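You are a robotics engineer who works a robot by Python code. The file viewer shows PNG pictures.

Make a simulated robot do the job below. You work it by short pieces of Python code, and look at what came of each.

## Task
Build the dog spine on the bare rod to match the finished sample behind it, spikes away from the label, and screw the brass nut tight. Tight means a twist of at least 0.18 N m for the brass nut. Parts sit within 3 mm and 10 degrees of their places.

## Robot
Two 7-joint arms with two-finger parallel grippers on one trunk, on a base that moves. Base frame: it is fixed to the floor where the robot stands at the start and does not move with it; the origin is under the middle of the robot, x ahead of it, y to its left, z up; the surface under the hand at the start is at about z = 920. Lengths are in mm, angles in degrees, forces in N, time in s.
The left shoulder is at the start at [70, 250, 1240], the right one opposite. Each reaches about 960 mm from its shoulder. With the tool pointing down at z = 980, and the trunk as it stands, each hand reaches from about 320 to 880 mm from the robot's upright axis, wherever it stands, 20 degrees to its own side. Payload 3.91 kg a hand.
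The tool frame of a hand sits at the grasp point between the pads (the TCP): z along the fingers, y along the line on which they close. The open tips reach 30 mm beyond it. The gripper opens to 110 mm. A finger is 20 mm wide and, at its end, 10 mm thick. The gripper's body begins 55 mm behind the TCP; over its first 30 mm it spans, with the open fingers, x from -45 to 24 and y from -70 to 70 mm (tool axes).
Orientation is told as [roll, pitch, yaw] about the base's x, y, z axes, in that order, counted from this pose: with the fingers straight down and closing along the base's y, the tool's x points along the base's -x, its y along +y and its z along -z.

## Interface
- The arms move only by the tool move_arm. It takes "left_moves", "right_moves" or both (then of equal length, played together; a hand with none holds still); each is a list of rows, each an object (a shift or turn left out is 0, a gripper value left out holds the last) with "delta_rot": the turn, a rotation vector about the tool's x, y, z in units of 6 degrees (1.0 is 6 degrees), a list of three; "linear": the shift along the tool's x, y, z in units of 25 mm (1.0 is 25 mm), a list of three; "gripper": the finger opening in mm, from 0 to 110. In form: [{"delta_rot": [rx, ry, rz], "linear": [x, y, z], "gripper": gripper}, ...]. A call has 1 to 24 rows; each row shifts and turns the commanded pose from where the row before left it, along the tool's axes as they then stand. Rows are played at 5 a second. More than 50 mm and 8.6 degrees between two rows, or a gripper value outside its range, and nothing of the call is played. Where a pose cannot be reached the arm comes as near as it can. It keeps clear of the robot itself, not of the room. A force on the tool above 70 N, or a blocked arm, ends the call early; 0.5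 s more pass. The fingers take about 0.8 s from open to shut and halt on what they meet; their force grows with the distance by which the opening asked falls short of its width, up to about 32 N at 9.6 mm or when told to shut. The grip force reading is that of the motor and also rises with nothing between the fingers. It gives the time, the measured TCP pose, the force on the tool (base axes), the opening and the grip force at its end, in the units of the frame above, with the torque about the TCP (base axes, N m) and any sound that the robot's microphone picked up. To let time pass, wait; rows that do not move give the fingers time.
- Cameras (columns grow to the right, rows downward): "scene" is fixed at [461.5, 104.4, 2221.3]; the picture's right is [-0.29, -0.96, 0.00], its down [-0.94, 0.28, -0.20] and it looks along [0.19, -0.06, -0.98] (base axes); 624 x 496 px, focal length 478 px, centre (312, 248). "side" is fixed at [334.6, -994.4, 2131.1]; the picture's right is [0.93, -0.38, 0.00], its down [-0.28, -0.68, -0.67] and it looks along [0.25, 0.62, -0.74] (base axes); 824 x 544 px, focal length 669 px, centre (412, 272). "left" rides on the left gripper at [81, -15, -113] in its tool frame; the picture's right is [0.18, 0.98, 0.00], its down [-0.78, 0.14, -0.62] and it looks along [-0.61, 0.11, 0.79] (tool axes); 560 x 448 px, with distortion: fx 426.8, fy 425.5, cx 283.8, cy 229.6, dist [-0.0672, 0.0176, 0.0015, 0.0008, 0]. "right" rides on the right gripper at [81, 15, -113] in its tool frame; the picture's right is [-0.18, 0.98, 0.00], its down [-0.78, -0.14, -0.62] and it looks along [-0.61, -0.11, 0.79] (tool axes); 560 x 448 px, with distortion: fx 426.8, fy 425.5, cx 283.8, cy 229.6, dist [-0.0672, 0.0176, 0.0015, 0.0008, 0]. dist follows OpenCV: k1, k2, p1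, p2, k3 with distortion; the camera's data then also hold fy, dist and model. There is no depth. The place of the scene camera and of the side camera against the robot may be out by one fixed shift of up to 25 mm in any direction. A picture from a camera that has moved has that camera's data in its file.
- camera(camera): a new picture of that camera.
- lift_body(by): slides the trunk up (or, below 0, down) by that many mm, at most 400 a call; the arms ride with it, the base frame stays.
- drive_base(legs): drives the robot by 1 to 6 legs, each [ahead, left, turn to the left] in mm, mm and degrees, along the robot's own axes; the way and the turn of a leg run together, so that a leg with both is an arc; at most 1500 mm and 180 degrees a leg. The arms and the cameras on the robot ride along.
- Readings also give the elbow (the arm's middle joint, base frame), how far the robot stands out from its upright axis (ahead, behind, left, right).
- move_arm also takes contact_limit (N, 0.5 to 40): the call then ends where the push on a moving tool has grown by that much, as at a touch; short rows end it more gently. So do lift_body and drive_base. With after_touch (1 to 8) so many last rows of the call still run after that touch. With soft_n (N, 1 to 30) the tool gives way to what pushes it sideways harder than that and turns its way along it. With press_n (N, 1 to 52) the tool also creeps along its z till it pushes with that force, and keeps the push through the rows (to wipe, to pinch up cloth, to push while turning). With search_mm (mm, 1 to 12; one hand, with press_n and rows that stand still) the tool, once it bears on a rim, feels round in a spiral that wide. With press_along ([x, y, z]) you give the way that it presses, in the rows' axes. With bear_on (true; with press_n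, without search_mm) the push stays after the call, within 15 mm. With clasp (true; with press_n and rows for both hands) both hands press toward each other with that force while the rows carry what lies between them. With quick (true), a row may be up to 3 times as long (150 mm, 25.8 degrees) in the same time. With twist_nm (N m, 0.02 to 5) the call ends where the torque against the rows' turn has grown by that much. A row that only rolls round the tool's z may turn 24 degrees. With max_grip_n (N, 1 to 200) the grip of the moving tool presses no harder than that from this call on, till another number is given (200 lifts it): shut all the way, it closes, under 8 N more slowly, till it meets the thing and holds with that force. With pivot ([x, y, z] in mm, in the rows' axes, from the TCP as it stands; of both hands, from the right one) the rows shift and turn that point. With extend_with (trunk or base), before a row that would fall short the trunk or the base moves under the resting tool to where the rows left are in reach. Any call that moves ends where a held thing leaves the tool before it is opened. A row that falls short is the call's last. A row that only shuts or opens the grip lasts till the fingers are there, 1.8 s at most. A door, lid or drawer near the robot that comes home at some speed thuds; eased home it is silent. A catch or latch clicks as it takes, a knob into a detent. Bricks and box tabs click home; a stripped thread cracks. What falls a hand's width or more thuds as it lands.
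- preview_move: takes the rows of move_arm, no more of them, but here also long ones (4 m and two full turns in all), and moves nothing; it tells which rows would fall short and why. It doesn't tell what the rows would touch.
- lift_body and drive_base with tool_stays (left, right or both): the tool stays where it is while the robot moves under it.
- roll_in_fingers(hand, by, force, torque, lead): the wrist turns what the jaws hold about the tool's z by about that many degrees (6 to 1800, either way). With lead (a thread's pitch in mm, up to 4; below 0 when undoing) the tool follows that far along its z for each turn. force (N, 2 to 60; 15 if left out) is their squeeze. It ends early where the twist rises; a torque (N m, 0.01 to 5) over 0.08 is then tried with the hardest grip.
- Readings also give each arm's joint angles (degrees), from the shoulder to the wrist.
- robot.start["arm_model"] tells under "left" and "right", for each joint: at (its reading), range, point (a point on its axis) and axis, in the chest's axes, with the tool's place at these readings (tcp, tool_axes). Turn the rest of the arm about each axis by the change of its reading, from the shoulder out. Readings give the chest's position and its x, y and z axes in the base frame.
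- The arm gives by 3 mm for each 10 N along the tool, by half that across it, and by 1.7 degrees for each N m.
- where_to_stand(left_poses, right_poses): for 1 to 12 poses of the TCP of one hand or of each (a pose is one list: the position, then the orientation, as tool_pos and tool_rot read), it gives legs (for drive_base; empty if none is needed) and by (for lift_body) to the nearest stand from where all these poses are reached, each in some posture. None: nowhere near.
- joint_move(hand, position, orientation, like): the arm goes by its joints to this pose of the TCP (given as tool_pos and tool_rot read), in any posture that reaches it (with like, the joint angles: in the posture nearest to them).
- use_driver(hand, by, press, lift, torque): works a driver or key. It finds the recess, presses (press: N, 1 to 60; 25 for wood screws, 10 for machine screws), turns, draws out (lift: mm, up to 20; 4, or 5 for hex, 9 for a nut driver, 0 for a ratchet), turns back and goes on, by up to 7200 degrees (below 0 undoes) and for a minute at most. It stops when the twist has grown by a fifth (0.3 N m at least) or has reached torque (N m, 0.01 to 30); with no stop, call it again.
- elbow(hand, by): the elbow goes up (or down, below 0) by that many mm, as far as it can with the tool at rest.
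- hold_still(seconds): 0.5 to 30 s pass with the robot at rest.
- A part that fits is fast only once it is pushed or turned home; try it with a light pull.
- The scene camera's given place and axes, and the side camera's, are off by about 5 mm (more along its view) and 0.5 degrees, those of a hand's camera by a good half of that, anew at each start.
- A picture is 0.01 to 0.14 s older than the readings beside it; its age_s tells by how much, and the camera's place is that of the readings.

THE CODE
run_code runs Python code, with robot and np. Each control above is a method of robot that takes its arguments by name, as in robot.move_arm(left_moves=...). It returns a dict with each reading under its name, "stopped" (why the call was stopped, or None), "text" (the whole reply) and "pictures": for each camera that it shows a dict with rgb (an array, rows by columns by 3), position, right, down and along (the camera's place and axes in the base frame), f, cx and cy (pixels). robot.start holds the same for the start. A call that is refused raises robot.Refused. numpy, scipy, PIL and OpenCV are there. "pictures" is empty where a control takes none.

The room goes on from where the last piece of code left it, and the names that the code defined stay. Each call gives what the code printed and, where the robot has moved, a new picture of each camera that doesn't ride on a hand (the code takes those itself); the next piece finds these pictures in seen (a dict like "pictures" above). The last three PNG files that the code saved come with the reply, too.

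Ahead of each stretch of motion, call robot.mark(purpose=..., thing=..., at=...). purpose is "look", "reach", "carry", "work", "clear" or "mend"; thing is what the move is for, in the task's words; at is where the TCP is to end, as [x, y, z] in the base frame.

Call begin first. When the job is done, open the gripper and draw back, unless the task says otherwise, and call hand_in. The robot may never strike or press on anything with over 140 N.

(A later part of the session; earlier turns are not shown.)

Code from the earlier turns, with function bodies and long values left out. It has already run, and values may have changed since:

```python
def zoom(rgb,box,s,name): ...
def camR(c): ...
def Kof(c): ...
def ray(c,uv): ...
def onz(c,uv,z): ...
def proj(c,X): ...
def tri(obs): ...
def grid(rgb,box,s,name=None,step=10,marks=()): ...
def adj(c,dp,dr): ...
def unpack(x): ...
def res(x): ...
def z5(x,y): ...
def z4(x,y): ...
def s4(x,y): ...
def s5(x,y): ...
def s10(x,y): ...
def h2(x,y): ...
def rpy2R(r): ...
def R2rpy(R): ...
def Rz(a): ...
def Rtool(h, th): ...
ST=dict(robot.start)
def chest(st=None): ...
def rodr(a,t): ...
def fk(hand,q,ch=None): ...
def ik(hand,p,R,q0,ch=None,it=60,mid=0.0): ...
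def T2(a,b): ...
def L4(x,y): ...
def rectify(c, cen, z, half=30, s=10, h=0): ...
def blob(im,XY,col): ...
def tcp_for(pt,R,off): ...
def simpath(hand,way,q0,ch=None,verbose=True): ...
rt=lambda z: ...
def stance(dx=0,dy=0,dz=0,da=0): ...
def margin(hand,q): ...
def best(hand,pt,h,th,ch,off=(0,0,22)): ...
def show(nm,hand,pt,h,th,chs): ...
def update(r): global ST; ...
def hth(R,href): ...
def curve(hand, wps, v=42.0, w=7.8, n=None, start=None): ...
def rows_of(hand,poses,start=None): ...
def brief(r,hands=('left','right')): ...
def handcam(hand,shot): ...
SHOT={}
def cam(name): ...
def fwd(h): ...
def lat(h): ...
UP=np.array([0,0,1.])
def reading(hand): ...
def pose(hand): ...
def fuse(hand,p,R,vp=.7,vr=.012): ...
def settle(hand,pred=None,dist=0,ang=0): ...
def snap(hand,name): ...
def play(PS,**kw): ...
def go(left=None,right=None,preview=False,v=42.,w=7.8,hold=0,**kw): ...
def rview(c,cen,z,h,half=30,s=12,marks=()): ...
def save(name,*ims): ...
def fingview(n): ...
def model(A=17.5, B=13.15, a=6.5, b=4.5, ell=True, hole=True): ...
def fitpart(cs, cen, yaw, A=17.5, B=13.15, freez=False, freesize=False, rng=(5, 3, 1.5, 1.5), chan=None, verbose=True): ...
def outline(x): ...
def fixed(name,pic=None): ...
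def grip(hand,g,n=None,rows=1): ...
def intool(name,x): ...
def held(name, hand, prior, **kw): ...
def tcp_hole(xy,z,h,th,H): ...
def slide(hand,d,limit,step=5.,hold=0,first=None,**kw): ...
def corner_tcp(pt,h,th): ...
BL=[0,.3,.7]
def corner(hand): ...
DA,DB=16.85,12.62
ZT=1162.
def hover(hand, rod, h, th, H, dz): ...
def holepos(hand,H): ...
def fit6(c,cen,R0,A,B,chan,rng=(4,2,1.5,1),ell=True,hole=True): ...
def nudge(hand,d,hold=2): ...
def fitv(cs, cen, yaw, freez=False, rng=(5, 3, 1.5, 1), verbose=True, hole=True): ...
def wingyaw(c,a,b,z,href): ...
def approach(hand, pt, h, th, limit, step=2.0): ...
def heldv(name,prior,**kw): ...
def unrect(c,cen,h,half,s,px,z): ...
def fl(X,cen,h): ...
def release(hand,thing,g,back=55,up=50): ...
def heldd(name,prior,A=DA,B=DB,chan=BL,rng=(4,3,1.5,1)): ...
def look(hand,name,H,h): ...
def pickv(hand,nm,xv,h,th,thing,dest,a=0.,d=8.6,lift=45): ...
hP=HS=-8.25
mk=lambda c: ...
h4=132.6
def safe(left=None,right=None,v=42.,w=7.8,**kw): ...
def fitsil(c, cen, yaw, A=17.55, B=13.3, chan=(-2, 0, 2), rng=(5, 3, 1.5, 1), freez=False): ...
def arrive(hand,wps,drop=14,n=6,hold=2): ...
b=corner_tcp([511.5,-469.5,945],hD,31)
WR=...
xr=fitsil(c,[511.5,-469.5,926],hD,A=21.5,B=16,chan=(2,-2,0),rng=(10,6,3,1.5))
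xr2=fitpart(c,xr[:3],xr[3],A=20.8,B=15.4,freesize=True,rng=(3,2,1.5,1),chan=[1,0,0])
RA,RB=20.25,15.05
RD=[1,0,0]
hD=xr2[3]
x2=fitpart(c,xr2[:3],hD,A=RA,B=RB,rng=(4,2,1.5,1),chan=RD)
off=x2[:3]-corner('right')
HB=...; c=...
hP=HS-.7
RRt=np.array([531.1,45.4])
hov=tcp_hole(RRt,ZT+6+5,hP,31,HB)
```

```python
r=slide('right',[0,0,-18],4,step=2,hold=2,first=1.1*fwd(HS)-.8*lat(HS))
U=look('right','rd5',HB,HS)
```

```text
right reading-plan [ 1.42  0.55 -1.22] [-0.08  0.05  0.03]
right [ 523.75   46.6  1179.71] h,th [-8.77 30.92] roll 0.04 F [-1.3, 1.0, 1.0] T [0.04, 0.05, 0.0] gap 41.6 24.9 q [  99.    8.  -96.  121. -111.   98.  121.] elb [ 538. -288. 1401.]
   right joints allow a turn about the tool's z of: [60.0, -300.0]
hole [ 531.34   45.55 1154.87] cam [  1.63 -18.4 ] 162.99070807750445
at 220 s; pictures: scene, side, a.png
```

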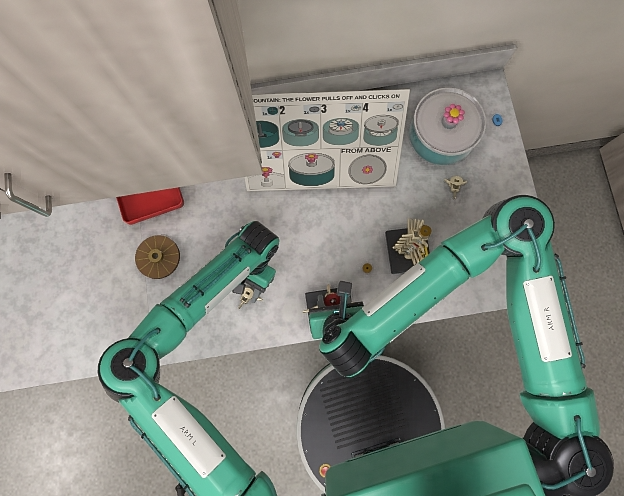

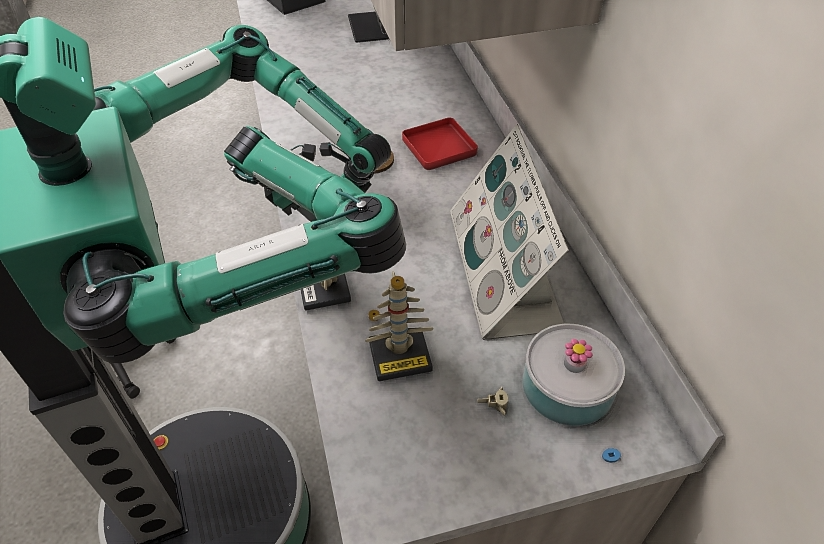

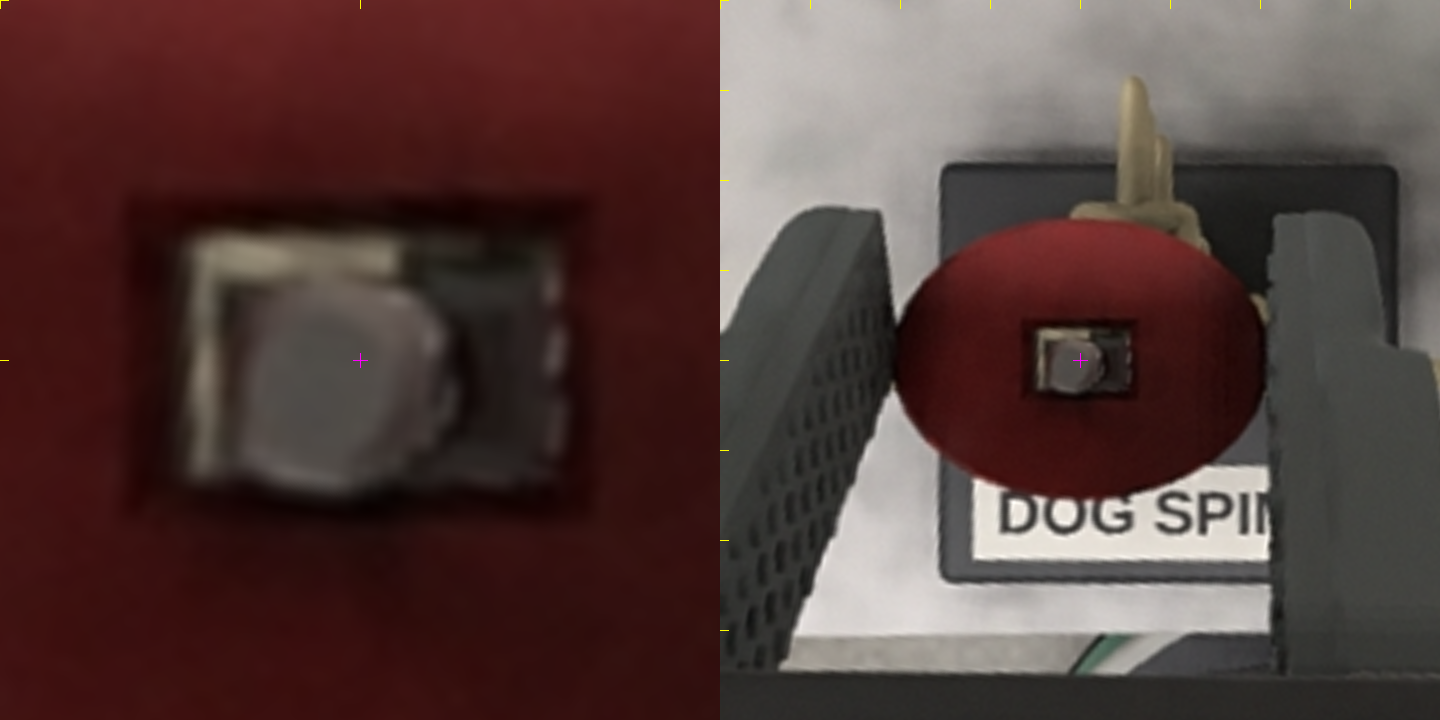

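```python
r=slide('right',[0,0,-71.5],7,step=3,first=-.65*fwd(HS)+.2*lat(HS))
U=look('right','rd6',HB,HS); zoom(SHOT['rd6']['rgb'],(0,0,560,320),2,'right.png')
```

```text
right reading-plan [-1.08 -0.12  1.89] [-0.01 -0.28  0.17]
right [ 523.01   46.79 1108.79] h,th [-8.71 31.02] roll 0.02 F [1.6, 0.5, 5.9] T [0.01, -0.09, -0.02] gap 41.6 25.4 q [  93.    7. -103.  120. -120.   94.  124.] elb [ 545. -278. 1359.]
   right joints allow a turn about the tool's z of: [60.0, -310.0]
hole [ 530.49   45.77 1084.18] cam [  1.37 -18.43] 162.98954816188143
at 225 s; pictures: scene, side, a.png, right.png
```

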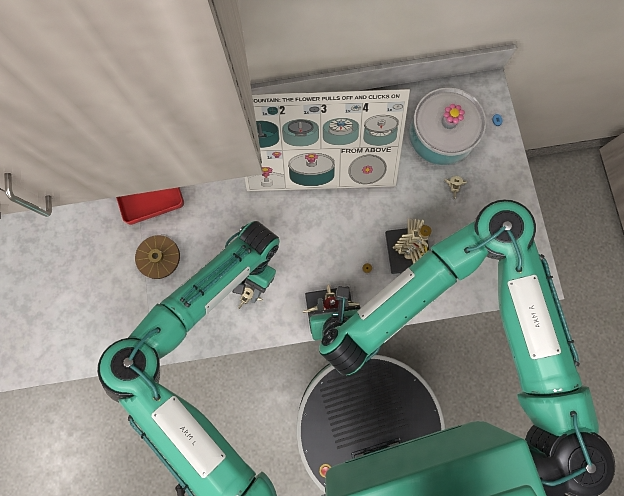

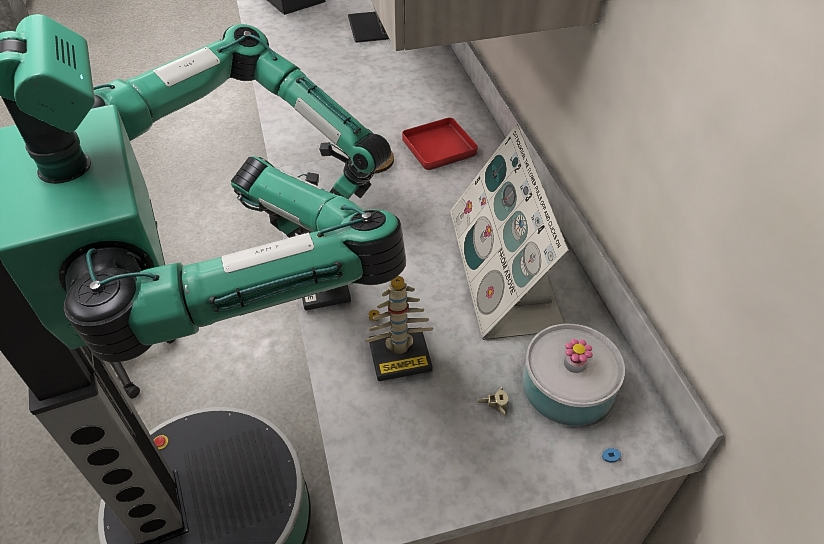

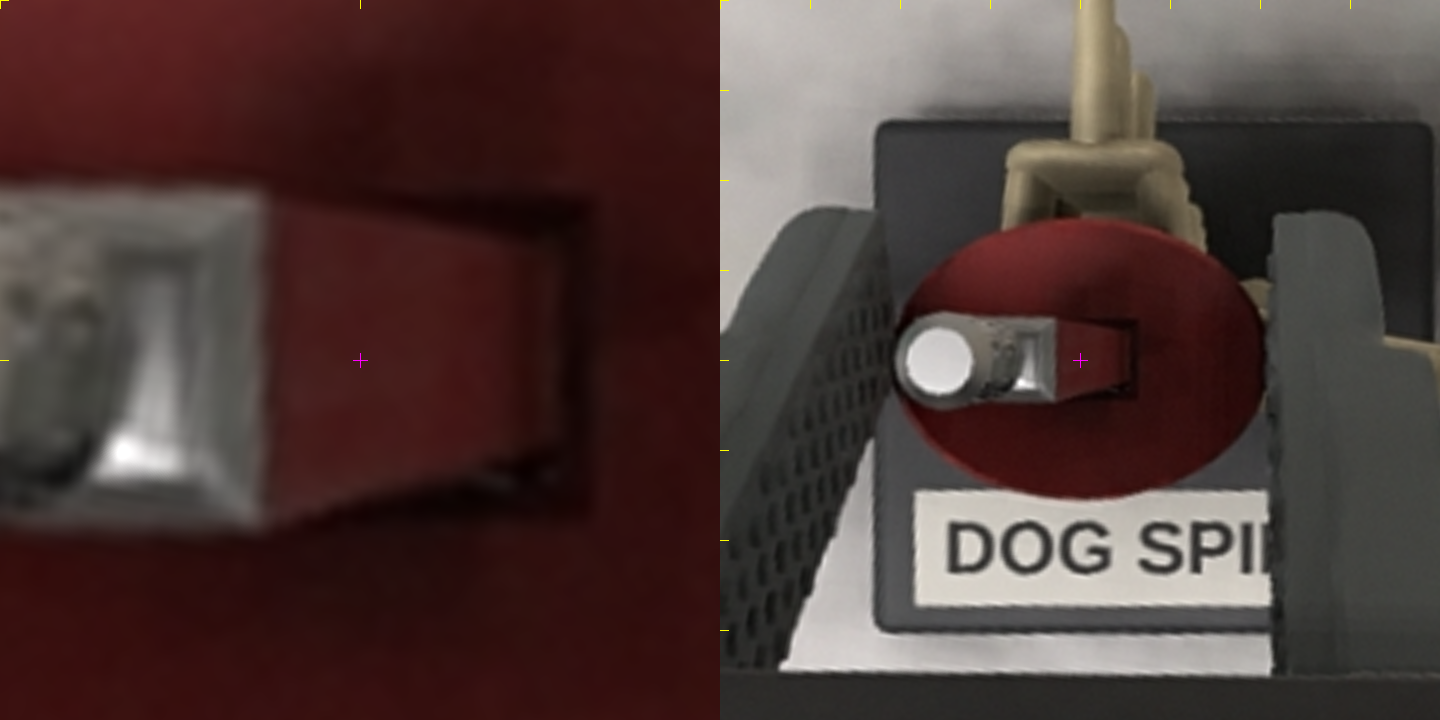

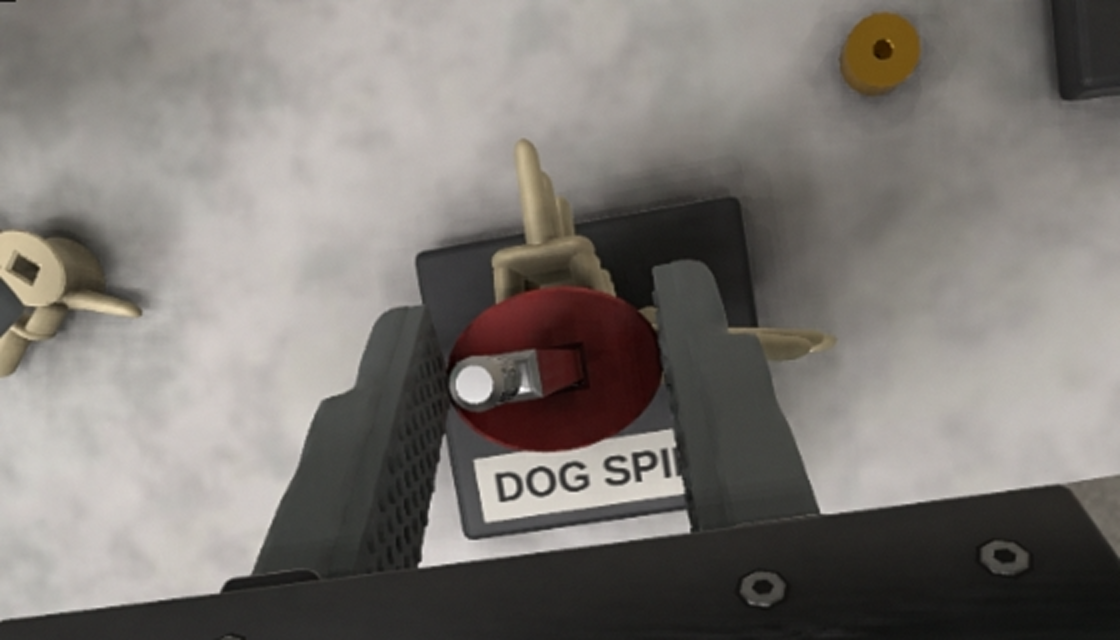

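```python
def spine_pts(c,h):
    P_=[]
    for z in range(940,1164,8): P_+= [np.r_[c,z]+17*fwd(a) for a in range(0,360,60)]
    for z,w in zip((999,1032,1065,1099,1132),(72,61,51,41,31)):
        for t in np.linspace(0,1,6):
            P_+=[np.r_[c,z+4]+sg*(18+(w-18)*t)*lat(h)-5*t*fwd(h) for sg in (-1,1)]+[np.r_[c,z+8]+(14+34*t)*fwd(h)]
    return np.array(P_)
OURS=spine_pts([530.5,45.4],HS); SAMP=spine_pts([620.5,-203],82)
def segd(P_,a,b):
    t=np.clip((P_-a)@(b-a)/((b-a)@(b-a)),0,1); return np.linalg.norm(P_-a-t[:,None]*(b-a),axis=1).min()
def clear(hand,q,ch=None):
    p,R,pts,ax=fk(hand,q,ch); w=pts[5]; e=pts[3]; out=[]
    for O in (OURS,SAMP):
        L=(O-p)@R; box=np.linalg.norm(np.maximum(np.abs(L-[-10,0,-82])-[35,56,28],0),axis=1).min()
        out.append([segd(O,e,pts[4])-55,segd(O,pts[4],w)-48,segd(O,w-20*ax[5],w+20*ax[5])-50,segd(O,w,p-100*R[:,2])-40,box,np.linalg.norm(L-[90,15 if hand=='right' else -15,-124],axis=1).min()-26])
    return np.round(out)
q=np.array(ST['right_joint angles'])
for nm,pt,h,th in [('Bfar',[911,-581,920],-12,36),('Bfar',[911,-581,920],-12,42),('V5',[767,-394,940],-21,31),('rod',[530,45,1190],171.75,31),('rod',[530,45,1135],171.75,31)]:
    m,q,pts=best('right',pt,h,th,chest(),off=(-10,0,30)); print(nm,th,round(m),q.round(0),pts[3].round(0),pts[5].round(0))
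for hand in ('right','left'):
  for j in (-90,-110,-130,-145):
    for h in (172,82):
        q0=np.array([95,20,j,100,-90 if hand=='right' else 90,70 if hand=='right' else -70,0.])
        q,ep,er,pts=ik(hand,np.array([605,-84,953.]),Rtool(h,0),q0); print(hand,h,q.round(0),round(ep),pts[3].round(0),clear(hand,q).tolist())
```

```text
Bfar 36 29 [ 71.  39. -92.  31. -89.  34.   6.] [ 452. -486. 1232.] [ 792. -556. 1104.]
Bfar 42 37 [ 70.  43. -94.  39. -97.  26.  16.] [ 435. -506. 1232.] [ 774. -552. 1090.]
V5 31 31 [  73.   54.  -97.   90. -133.   58.   75.] [ 389. -560. 1264.] [ 669. -356. 1134.]
rod 31 28 [102.  14. -99.  92. -47.  87. -97.] [ 532. -324. 1421.] [ 634.   30. 1384.]
rod 31 30 [ 96.  14. -99.  93. -53.  85. -97.] [ 539. -325. 1377.] [ 634.   30. 1329.]
right 172 [  81.   27. -108.  100. -103.   70.  -95.] 0 [ 506. -416. 1274.] [[288.0, 77.0, 65.0, 74.0, 64.0, 27.0], [81.0, -10.0, 17.0, 35.0, 12.0, 121.0]]
right 82 [  81.   27. -108.  100. -103.   70.   -5.] 0 [ 505. -416. 1274.] [[288.0, 77.0, 65.0, 74.0, 46.0, 39.0], [81.0, -10.0, 17.0, 35.0, 23.0, 133.0]]
right 172 [  88.   25. -117.  100.  -98.   63.  -94.] 0 [ 517. -400. 1315.] [[288.0, 77.0, 65.0, 74.0, 64.0, 27.0], [88.0, -3.0, 17.0, 35.0, 12.0, 121.0]]
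right 82 [  87.   25. -116.  100.  -99.   64.   -4.] 0 [ 516. -403. 1309.] [[288.0, 77.0, 65.0, 74.0, 46.0, 39.0], [87.0, -4.0, 17.0, 35.0, 23.0, 133.0]]
right 172 [  95.   20. -128.  100.  -92.   54.  -93.] 0 [ 527. -373. 1361.] [[285.0, 77.0, 65.0, 74.0, 64.0, 27.0], [102.0, 6.0, 18.0, 35.0, 12.0, 121.0]]
right 82 [  94.   21. -126.  100.  -93.   56.   -3.] 0 [ 526. -379. 1353.] [[285.0, 77.0, 65.0, 74.0, 46.0, 39.0], [100.0, 5.0, 18.0, 35.0, 23.0, 133.0]]
right 172 [ 102.   14. -138.  100.  -84.   45.  -94.] 0 [ 533. -336. 1405.] [[278.0, 77.0, 65.0, 74.0, 64.0, 27.0], [121.0, 13.0, 18.0, 35.0, 12.0, 121.0]]
right 82 [ 101.   15. -137.  100.  -85.   46.   -4.] 0 [ 532. -340. 1401.] [[279.0, 77.0, 65.0, 74.0, 46.0, 39.0], [119.0, 12.0, 18.0, 35.0, 23.0, 133.0]]
left 172 [  77.    5. -104.   84.   79.  -74.   74.] 0 [ 536.  265. 1248.] [[60.0, -10.0, 70.0, 74.0, 64.0, 56.0], [269.0, 27.0, 24.0, 35.0, 12.0, 102.0]]
left 82 [  80.    4. -107.   84.   81.  -71.  -15.] 0 [ 540.  260. 1264.] [[65.0, -4.0, 70.0, 74.0, 46.0, 14.0], [268.0, 27.0, 24.0, 35.0, 23.0, 139.0]]
left 172 [  83.    3. -112.   84.   85.  -68.   75.] 0 [ 544.  252. 1286.] [[71.0, 4.0, 70.0, 74.0, 64.0, 56.0], [267.0, 27.0, 24.0, 35.0, 12.0, 102.0]]
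left 82 [  84.    3. -113.   84.   86.  -67.  -15.] 0 [ 544.  251. 1290.] [[72.0, 5.0, 70.0, 74.0, 46.0, 14.0], [267.0, 27.0, 24.0, 35.0, 23.0, 139.0]]
left 172 [  91.   -1. -123.   84.   96.  -58.   75.] 0 [ 546.  225. 1339.] [[89.0, 22.0, 70.0, 74.0, 64.0, 56.0], [263.0, 27.0, 24.0, 35.0, 12.0, 102.0]]
left 82 [  90.   -0. -121.   84.   94.  -59.  -15.] 0 [ 547.  230. 1331.] [[86.0, 19.0, 70.0, 74.0, 46.0, 14.0], [264.0, 27.0, 24.0, 35.0, 23.0, 139.0]]
left 172 [ 100.   -8. -135.   84.  110.  -47.   72.] 0 [ 538.  182. 1393.] [[112.0, 40.0, 71.0, 74.0, 64.0, 56.0], [257.0, 27.0, 24.0, 35.0, 12.0, 102.0]]
left 82 [  97.   -5. -131.   84.  104.  -50.  -17.] 0 [ 542.  198. 1375.] [[104.0, 35.0, 70.0, 74.0, 46.0, 14.0], [259.0, 27.0, 24.0, 35.0, 23.0, 139.0]]
at 225 s; pictures: none, as the robot has not moved
```

```python
r=release('right','red disc',58,back=45,up=30)
hF=-12; b=corner_tcp([912,-580,985],hF,38)-25*fwd(hF)
WR=[([494,-70,1140],-8,21,None),([512,-210,1130],-9,15,None),([545,-350,1115],-10,20,None),([730,-540,1070],hF,33,46),(b,hF,38,44)]
q=np.array(ST['right_joint angles'])
for p,R,g in curve('right',WR)[::2]:
    q,ep,er,pts=ik('right',p,R,q,it=25,mid=.1); print(p.round(0),q.round(0),round(ep+er,1),clear('right',q).min(1))
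robot.mark(purpose='reach',thing='blue disc',at=corner_tcp([912,-580,921],hF,38).tolist())
r=safe(None,WR,hold=1)
c=snap('right','bf1'); zoom(c['rgb'],(0,0,560,320),2,'right.png')
xf=fitsil(c,[912,-580,926],78,rng=(12,8,4,2,1.5)); xf=fitpart(c,xf[:3],xf[3],A=DA,B=DB,rng=(2,1.5,1),chan=BL)
cl=snap('left','v4a'); xv=fitv(cl,[630.5,243,948.8],h4,freez=True,rng=(8,5,3,1.5,1))
save('a.png',rview(c,xf,xf[2],hF,35,10,outline(xf)),rview(cl,xv,xv[2],h4,35,10,outline(xv)))
```

```text
right [ 523.01   46.75 1109.12] h,th [-8.71 31.02] roll 0.02 F [-0.5, -0.1, 0.4] T [0.02, 0.02, 0.02] gap 57.7 0.1 q [  93.    7. -103.  120. -120.   95.  124.] elb [ 546. -281. 1359.]
   right joints allow a turn about the tool's z of: [60.0, -310.0]
   right reading-plan [-0.43 -1.56 -1.92] [-0.11 -0.17 -0.14]
right [ 478.43   53.22 1138.69] h,th [-8.75 31.07] roll 0.03 F [0.0, 0.4, 0.5] T [-0.04, 0.02, -0.01] gap 57.7 0.2 q [  94.    4. -100.  125. -116.  100.  130.] elb [ 546. -258. 1368.]
   right joints allow a turn about the tool's z of: [50.0, -310.0]
[ 480.   37. 1139.] [ 102.    5. -105.  126. -111.   91.  131.] 0.0 [ 56. 197.]
[ 491.  -44. 1140.] [ 103.   21. -106.  133. -108.   85.  122.] 0.0 [ 52. 160.]
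[ 501. -125. 1138.] [ 102.   37. -107.  136. -107.   82.  109.] 0.0 [102. 111.]
[ 511. -205. 1130.] [ 100.   53. -106.  137. -107.   81.   95.] 0.0 [169.  85.]
[ 526. -285. 1123.] [  97.   67. -104.  136. -111.   79.   81.] 0.0 [237.  70.]
[ 550. -362. 1113.] [  92.   78. -101.  131. -115.   74.   68.] 0.0 [303. 103.]
[ 593. -430. 1102.] [  88.   81.  -98.  122. -117.   67.   58.] 0.0 [363. 156.]
[ 648. -488. 1090.] [  84.   80.  -96.  110. -117.   59.   50.] 0.0 [419. 202.]
[ 714. -533. 1074.] [  81.   74.  -94.   96. -116.   52.   44.] 0.0 [470. 237.]
[ 787. -559. 1051.] [  78.   65.  -93.   79. -114.   45.   37.] 0.0 [503. 257.]
[ 862. -572. 1021.] [  75.   54.  -91.   58. -107.   39.   27.] 0.0 [527. 282.]
   right reading-plan [ 2.31  0.2  -2.2 ] [-0.13  0.13 -0.02]
right [ 878.3  -572.5  1013.74] h,th [-12.02  37.93] roll 0.10 F [0.7, -0.5, 0.6] T [0.01, -0.01, 0.02] gap 43.7 0.2 q [  80.   50. -103.   54. -100.   34.   26.] elb [ 411. -547. 1291.]
   right joints allow a turn about the tool's z of: [150.0, -190.0]
fitsil [ 909.9  -577.9   926.     79.42] 0.1
fit [ 909.94 -578.    926.     79.49   16.85   12.62    6.49    4.53] median resid 0.08
fitv [630.68 244.19 950.45 132.42] resid 0.18
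at 233 s; pictures: scene, side, right.png, a.png
```

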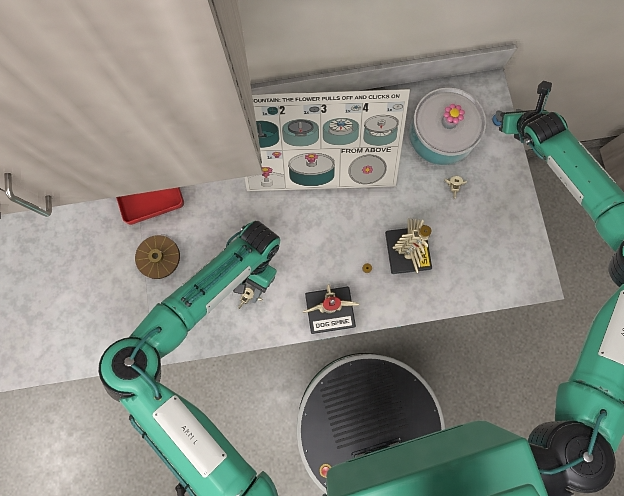

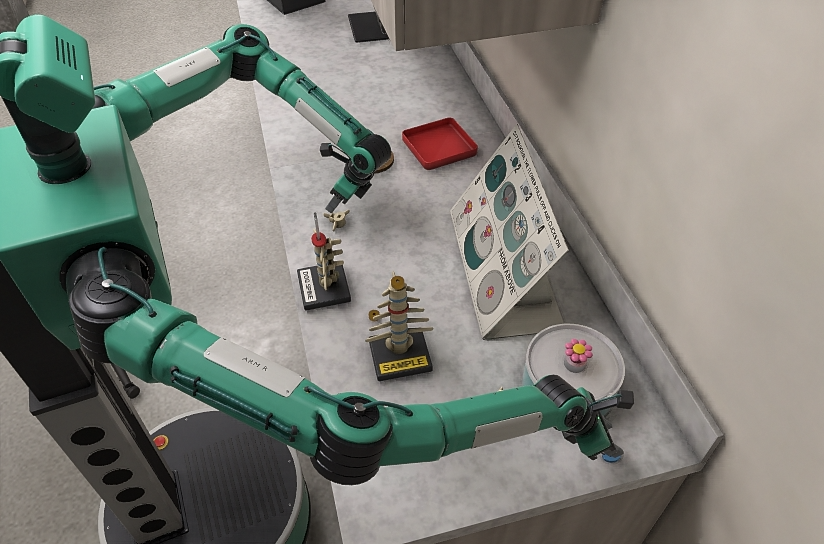

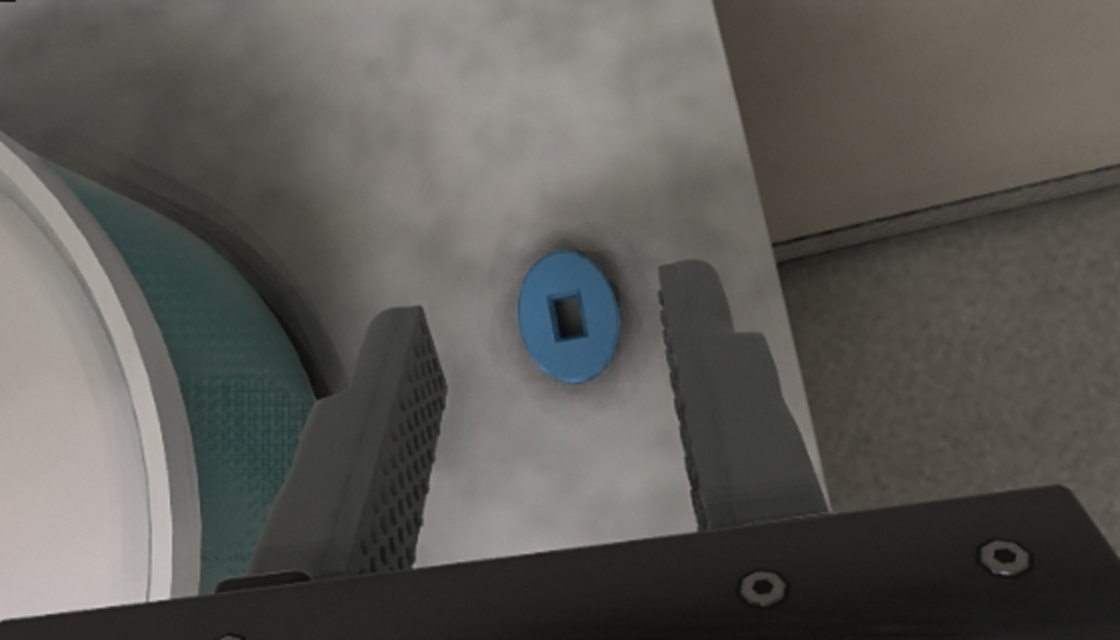

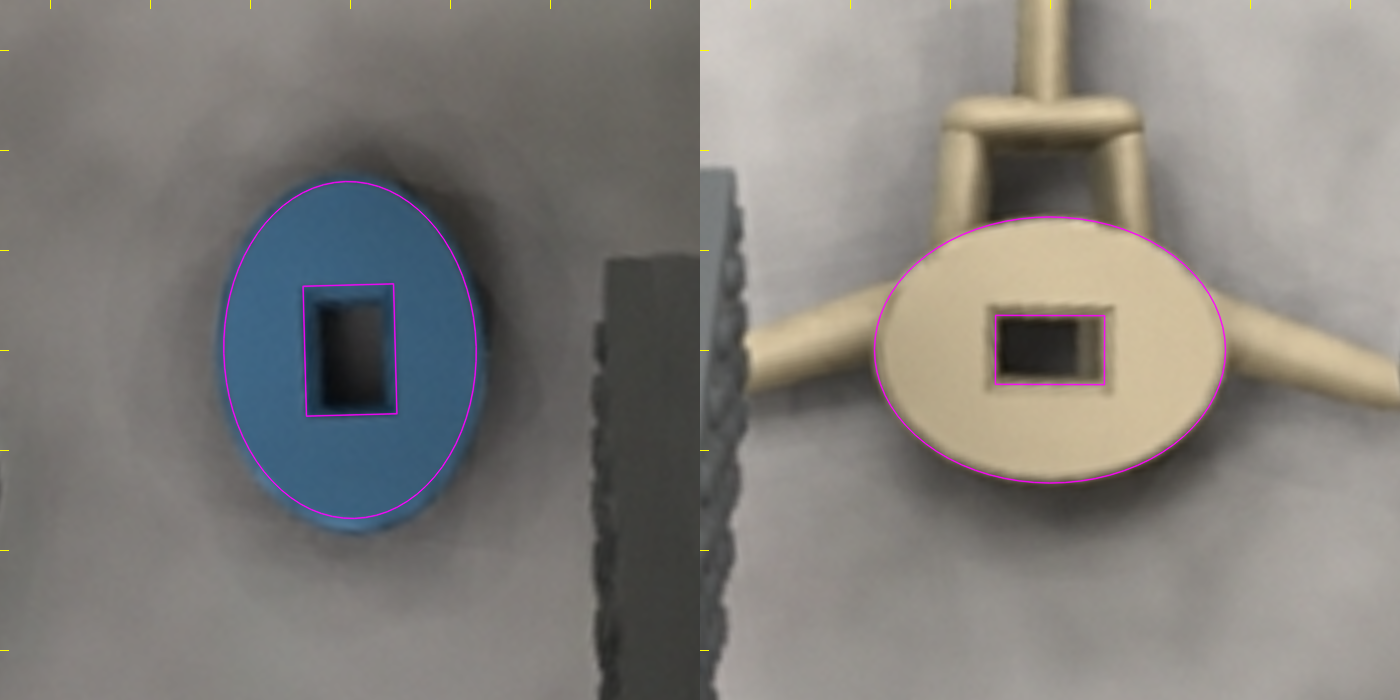

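```python
for z in (995,1005): print([onz(c,h2(*p),z).round(0).tolist() for p in [(0,130),(100,245),(170,370),(197,480),(199,590)]])
h4=132.5; xv=fitv(cl,np.r_[xv[:2],949],h4,rng=(2,1.5,1))
robot.mark(purpose='reach',thing='fourth vertebra',at=corner_tcp(np.r_[xv[:2],940.5],h4,31).tolist())
r=go([(corner_tcp(np.r_[xv[:2],960],h4,31),h4,31,None)],v=18)
cl=snap('left','v4a2'); xv=fitv(cl,xv[:3],h4,freez=True)
HV=pickv('left','v4',xv,h4,31,'fourth vertebra',[521,46,1135],a=-.5)
```

```text
[[977.0, -485.0, 995.0], [945.0, -498.0, 995.0], [916.0, -504.0, 995.0], [893.0, -502.0, 995.0], [873.0, -495.0, 995.0]]
[[970.0, -492.0, 1005.0], [940.0, -504.0, 1005.0], [913.0, -509.0, 1005.0], [892.0, -507.0, 1005.0], [873.0, -501.0, 1005.0]]
fitv [630.84 244.25 949.   132.57] resid 0.22
   left reading-plan [ 0.01 -0.28 -0.67] [ 0.17 -0.19  0.15]
left [635.49 239.11 990.71] h,th [132.56  31.  ] roll 0.11 F [0.5, -0.7, -1.0] T [0.01, 0.0, -0.04] gap 52.1 0.1 q [  87.   30. -114.   87.   93.  -95.    9.] elb [ 497.  437. 1317.]
   left joints allow a turn about the tool's z of: [180.0, -160.0]
fitv [630.74 243.68 948.87 132.2 ] resid 0.19
   left reading-plan [-0.13 -0.34 -0.74] [ 0.16 -0.32  0.09]
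left [635.7  238.18 971.01] h,th [132.53  30.97] roll 0.11 F [-0.2, 1.1, 0.7] T [-0.01, -0.01, 0.03] gap 51.9 0.0 q [  85.   30. -114.   85.   92.  -94.    9.] elb [ 500.  432. 1304.]
   left joints allow a turn about the tool's z of: [180.0, -160.0]
corner [631.11 243.28 940.14]
fitv [630.39 243.95 949.44 132.36] resid 0.19
part-corner 1.1164880729717608 -0.15377753280353645 9.292972029772727
left [635.63 237.93 971.02] h,th [132.53  30.97] roll 0.11 F [0.1, 0.2, 0.0] T [0.02, 0.01, -0.01] gap 33.1 24.9 q [  85.   30. -114.   85.   92.  -94.    8.] elb [ 497.  432. 1305.]
   left joints allow a turn about the tool's z of: [180.0, -160.0]
fitv [629.85 243.79 949.4  131.28] resid 0.12
in tool [-3.97 -0.37 22.85]
   left reading-plan [ 0.56 -0.06  1.07] [-0.19  0.06 -0.4 ]
left [ 635.83  237.85 1016.2 ] h,th [132.39  30.97] roll -0.05 F [-0.8, -1.3, 0.3] T [-0.01, 0.0, 0.05] gap 33.1 24.7 q [  89.   31. -112.   88.   94.  -97.    9.] elb [ 497.  441. 1326.]
   left joints allow a turn about the tool's z of: [180.0, -160.0]
fitv [630.05 243.73 994.46 131.21] resid 0.10
in tool [-4.13 -0.4  23.11]
at 238 s; pictures: scene, side, a.png
```

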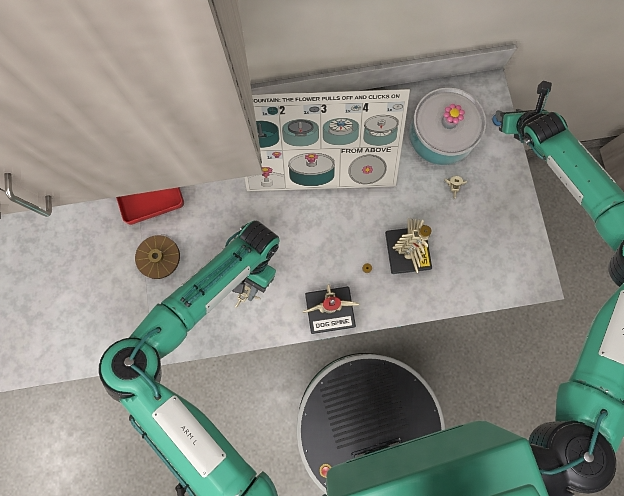

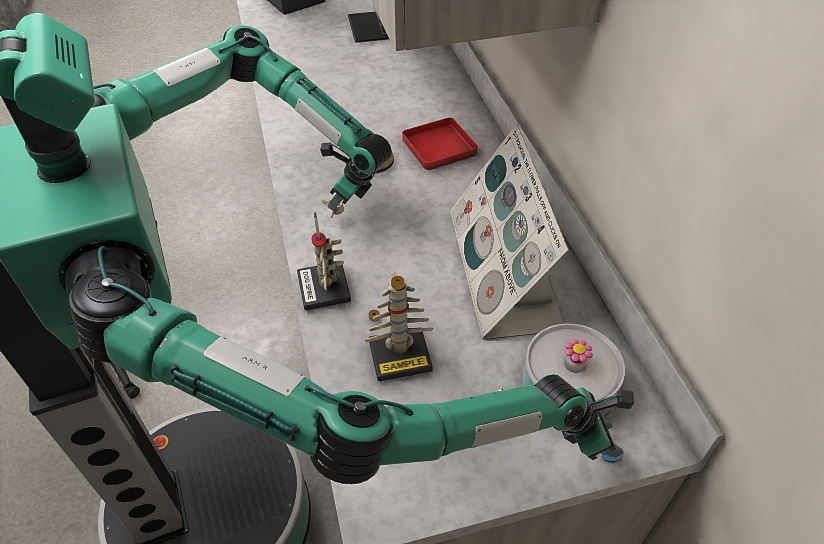

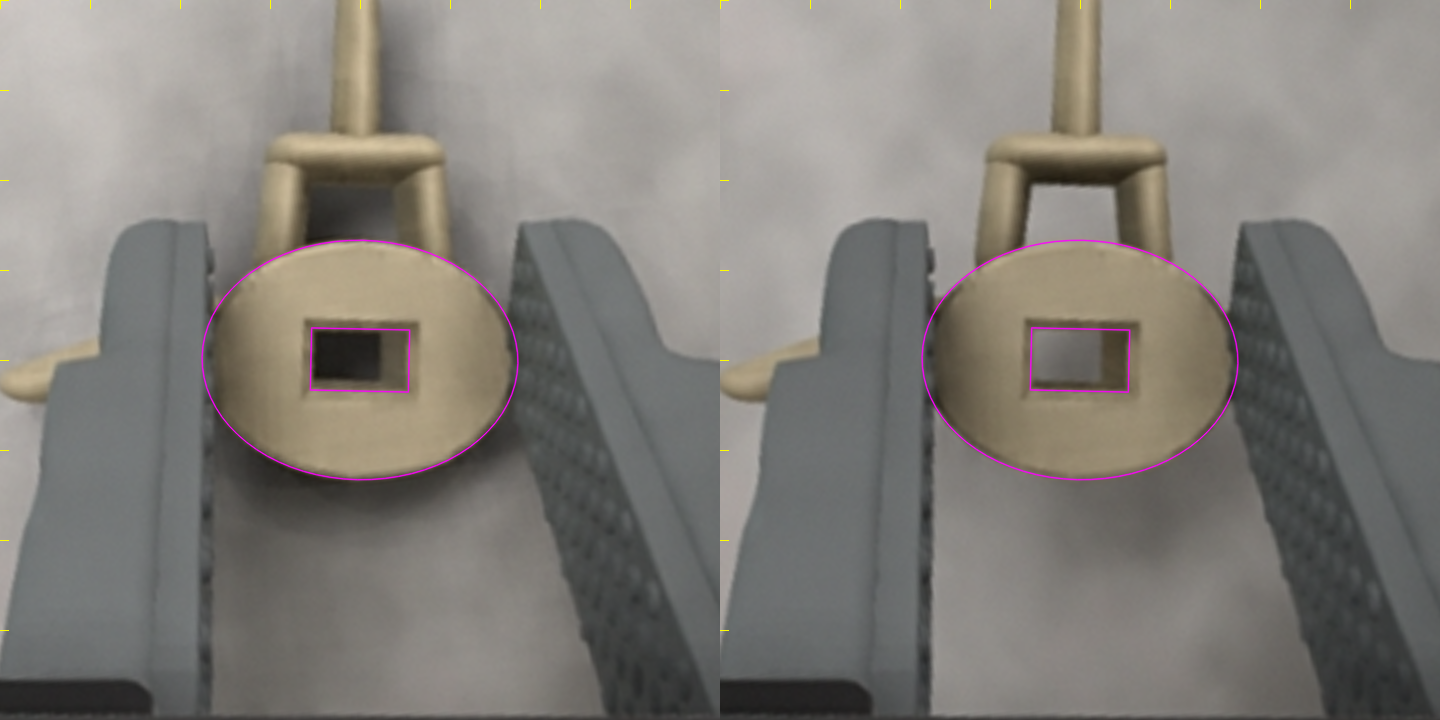

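```python
hP=HS+1.1; RL=np.array([530.6,45.7])
hov=tcp_hole(RL,ZT+28+5,hP,31,HV); print(hov)
r=arrive('left',[([620,215,1140],88,31,None),([575,135,1230],40,31,None),(hov+14*UP,hP,31,None)])
U=look('left','v4e',HV,HS)
```

```text
[ 522.25   46.34 1216.94]
   left reading-plan [-0.55  0.56 -0.74] [-0.06  0.21  0.2 ]
left [ 522.    46.6 1216.6] h,th [-7.02 30.87] roll 0.06 F [-0.3, 0.4, -0.2] T [0.01, -0.04, -0.01] gap 33.1 25.0 q [ 110.   27. -101.  134.   71.  -82.  -77.] elb [ 488.  414. 1462.]
   left joints allow a turn about the tool's z of: [100.0, -260.0]
hole [ 530.04   45.67 1194.76] cam [ 2.82 16.16] 157.7246425936437
at 245 s; pictures: scene, side, a.png
```

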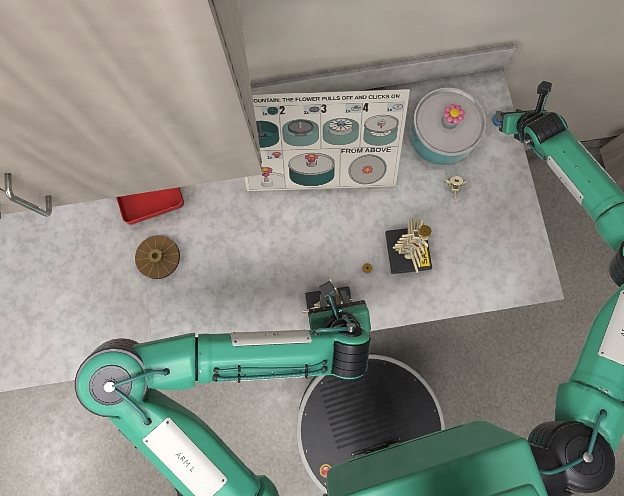

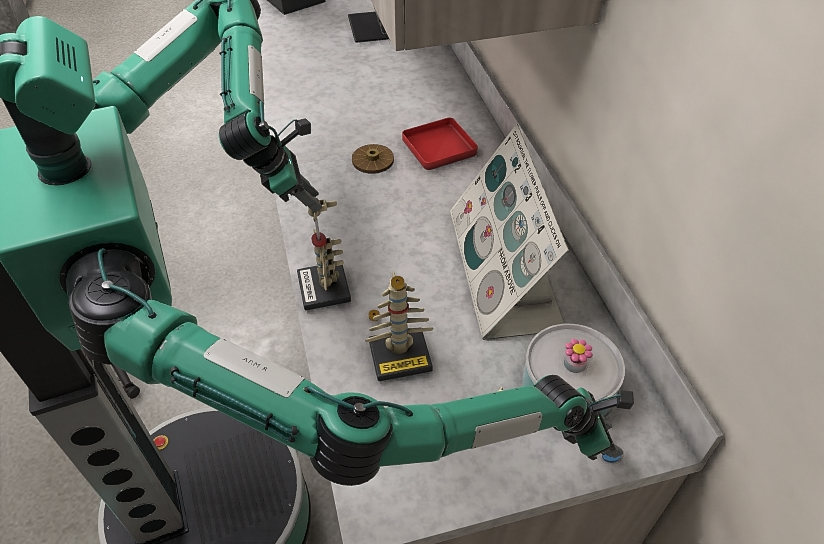

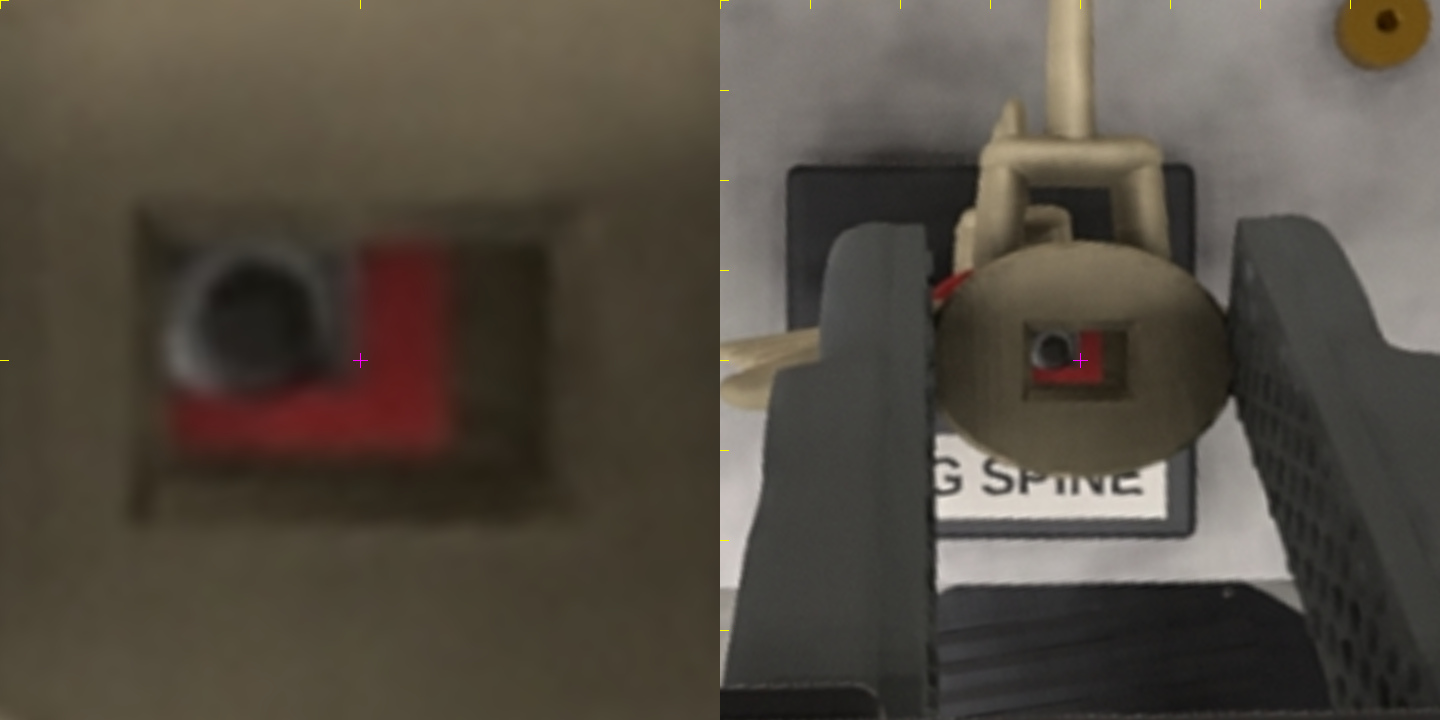

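```python
r=slide('left',[0,0,-52],7,step=2.5,hold=2,first=.95*fwd(HS))
U=look('left','v4f',HV,HS)
```

```text
left reading-plan [-0.18  0.72 -1.21] [-0.03 -0.03  0.07]
left [ 522.63   46.38 1164.37] h,th [-6.99 30.88] roll 0.07 F [2.2, 0.0, -0.1] T [-0.03, -0.06, 0.0] gap 33.1 24.8 q [ 105.   26. -107.  135.   62.  -80.  -73.] elb [ 505.  406. 1433.]
   left joints allow a turn about the tool's z of: [130.0, -270.0]
hole [ 530.91   45.69 1142.5 ] cam [ 2.78 16.19] 157.72192975871235
at 250 s; pictures: scene, side, a.png
```

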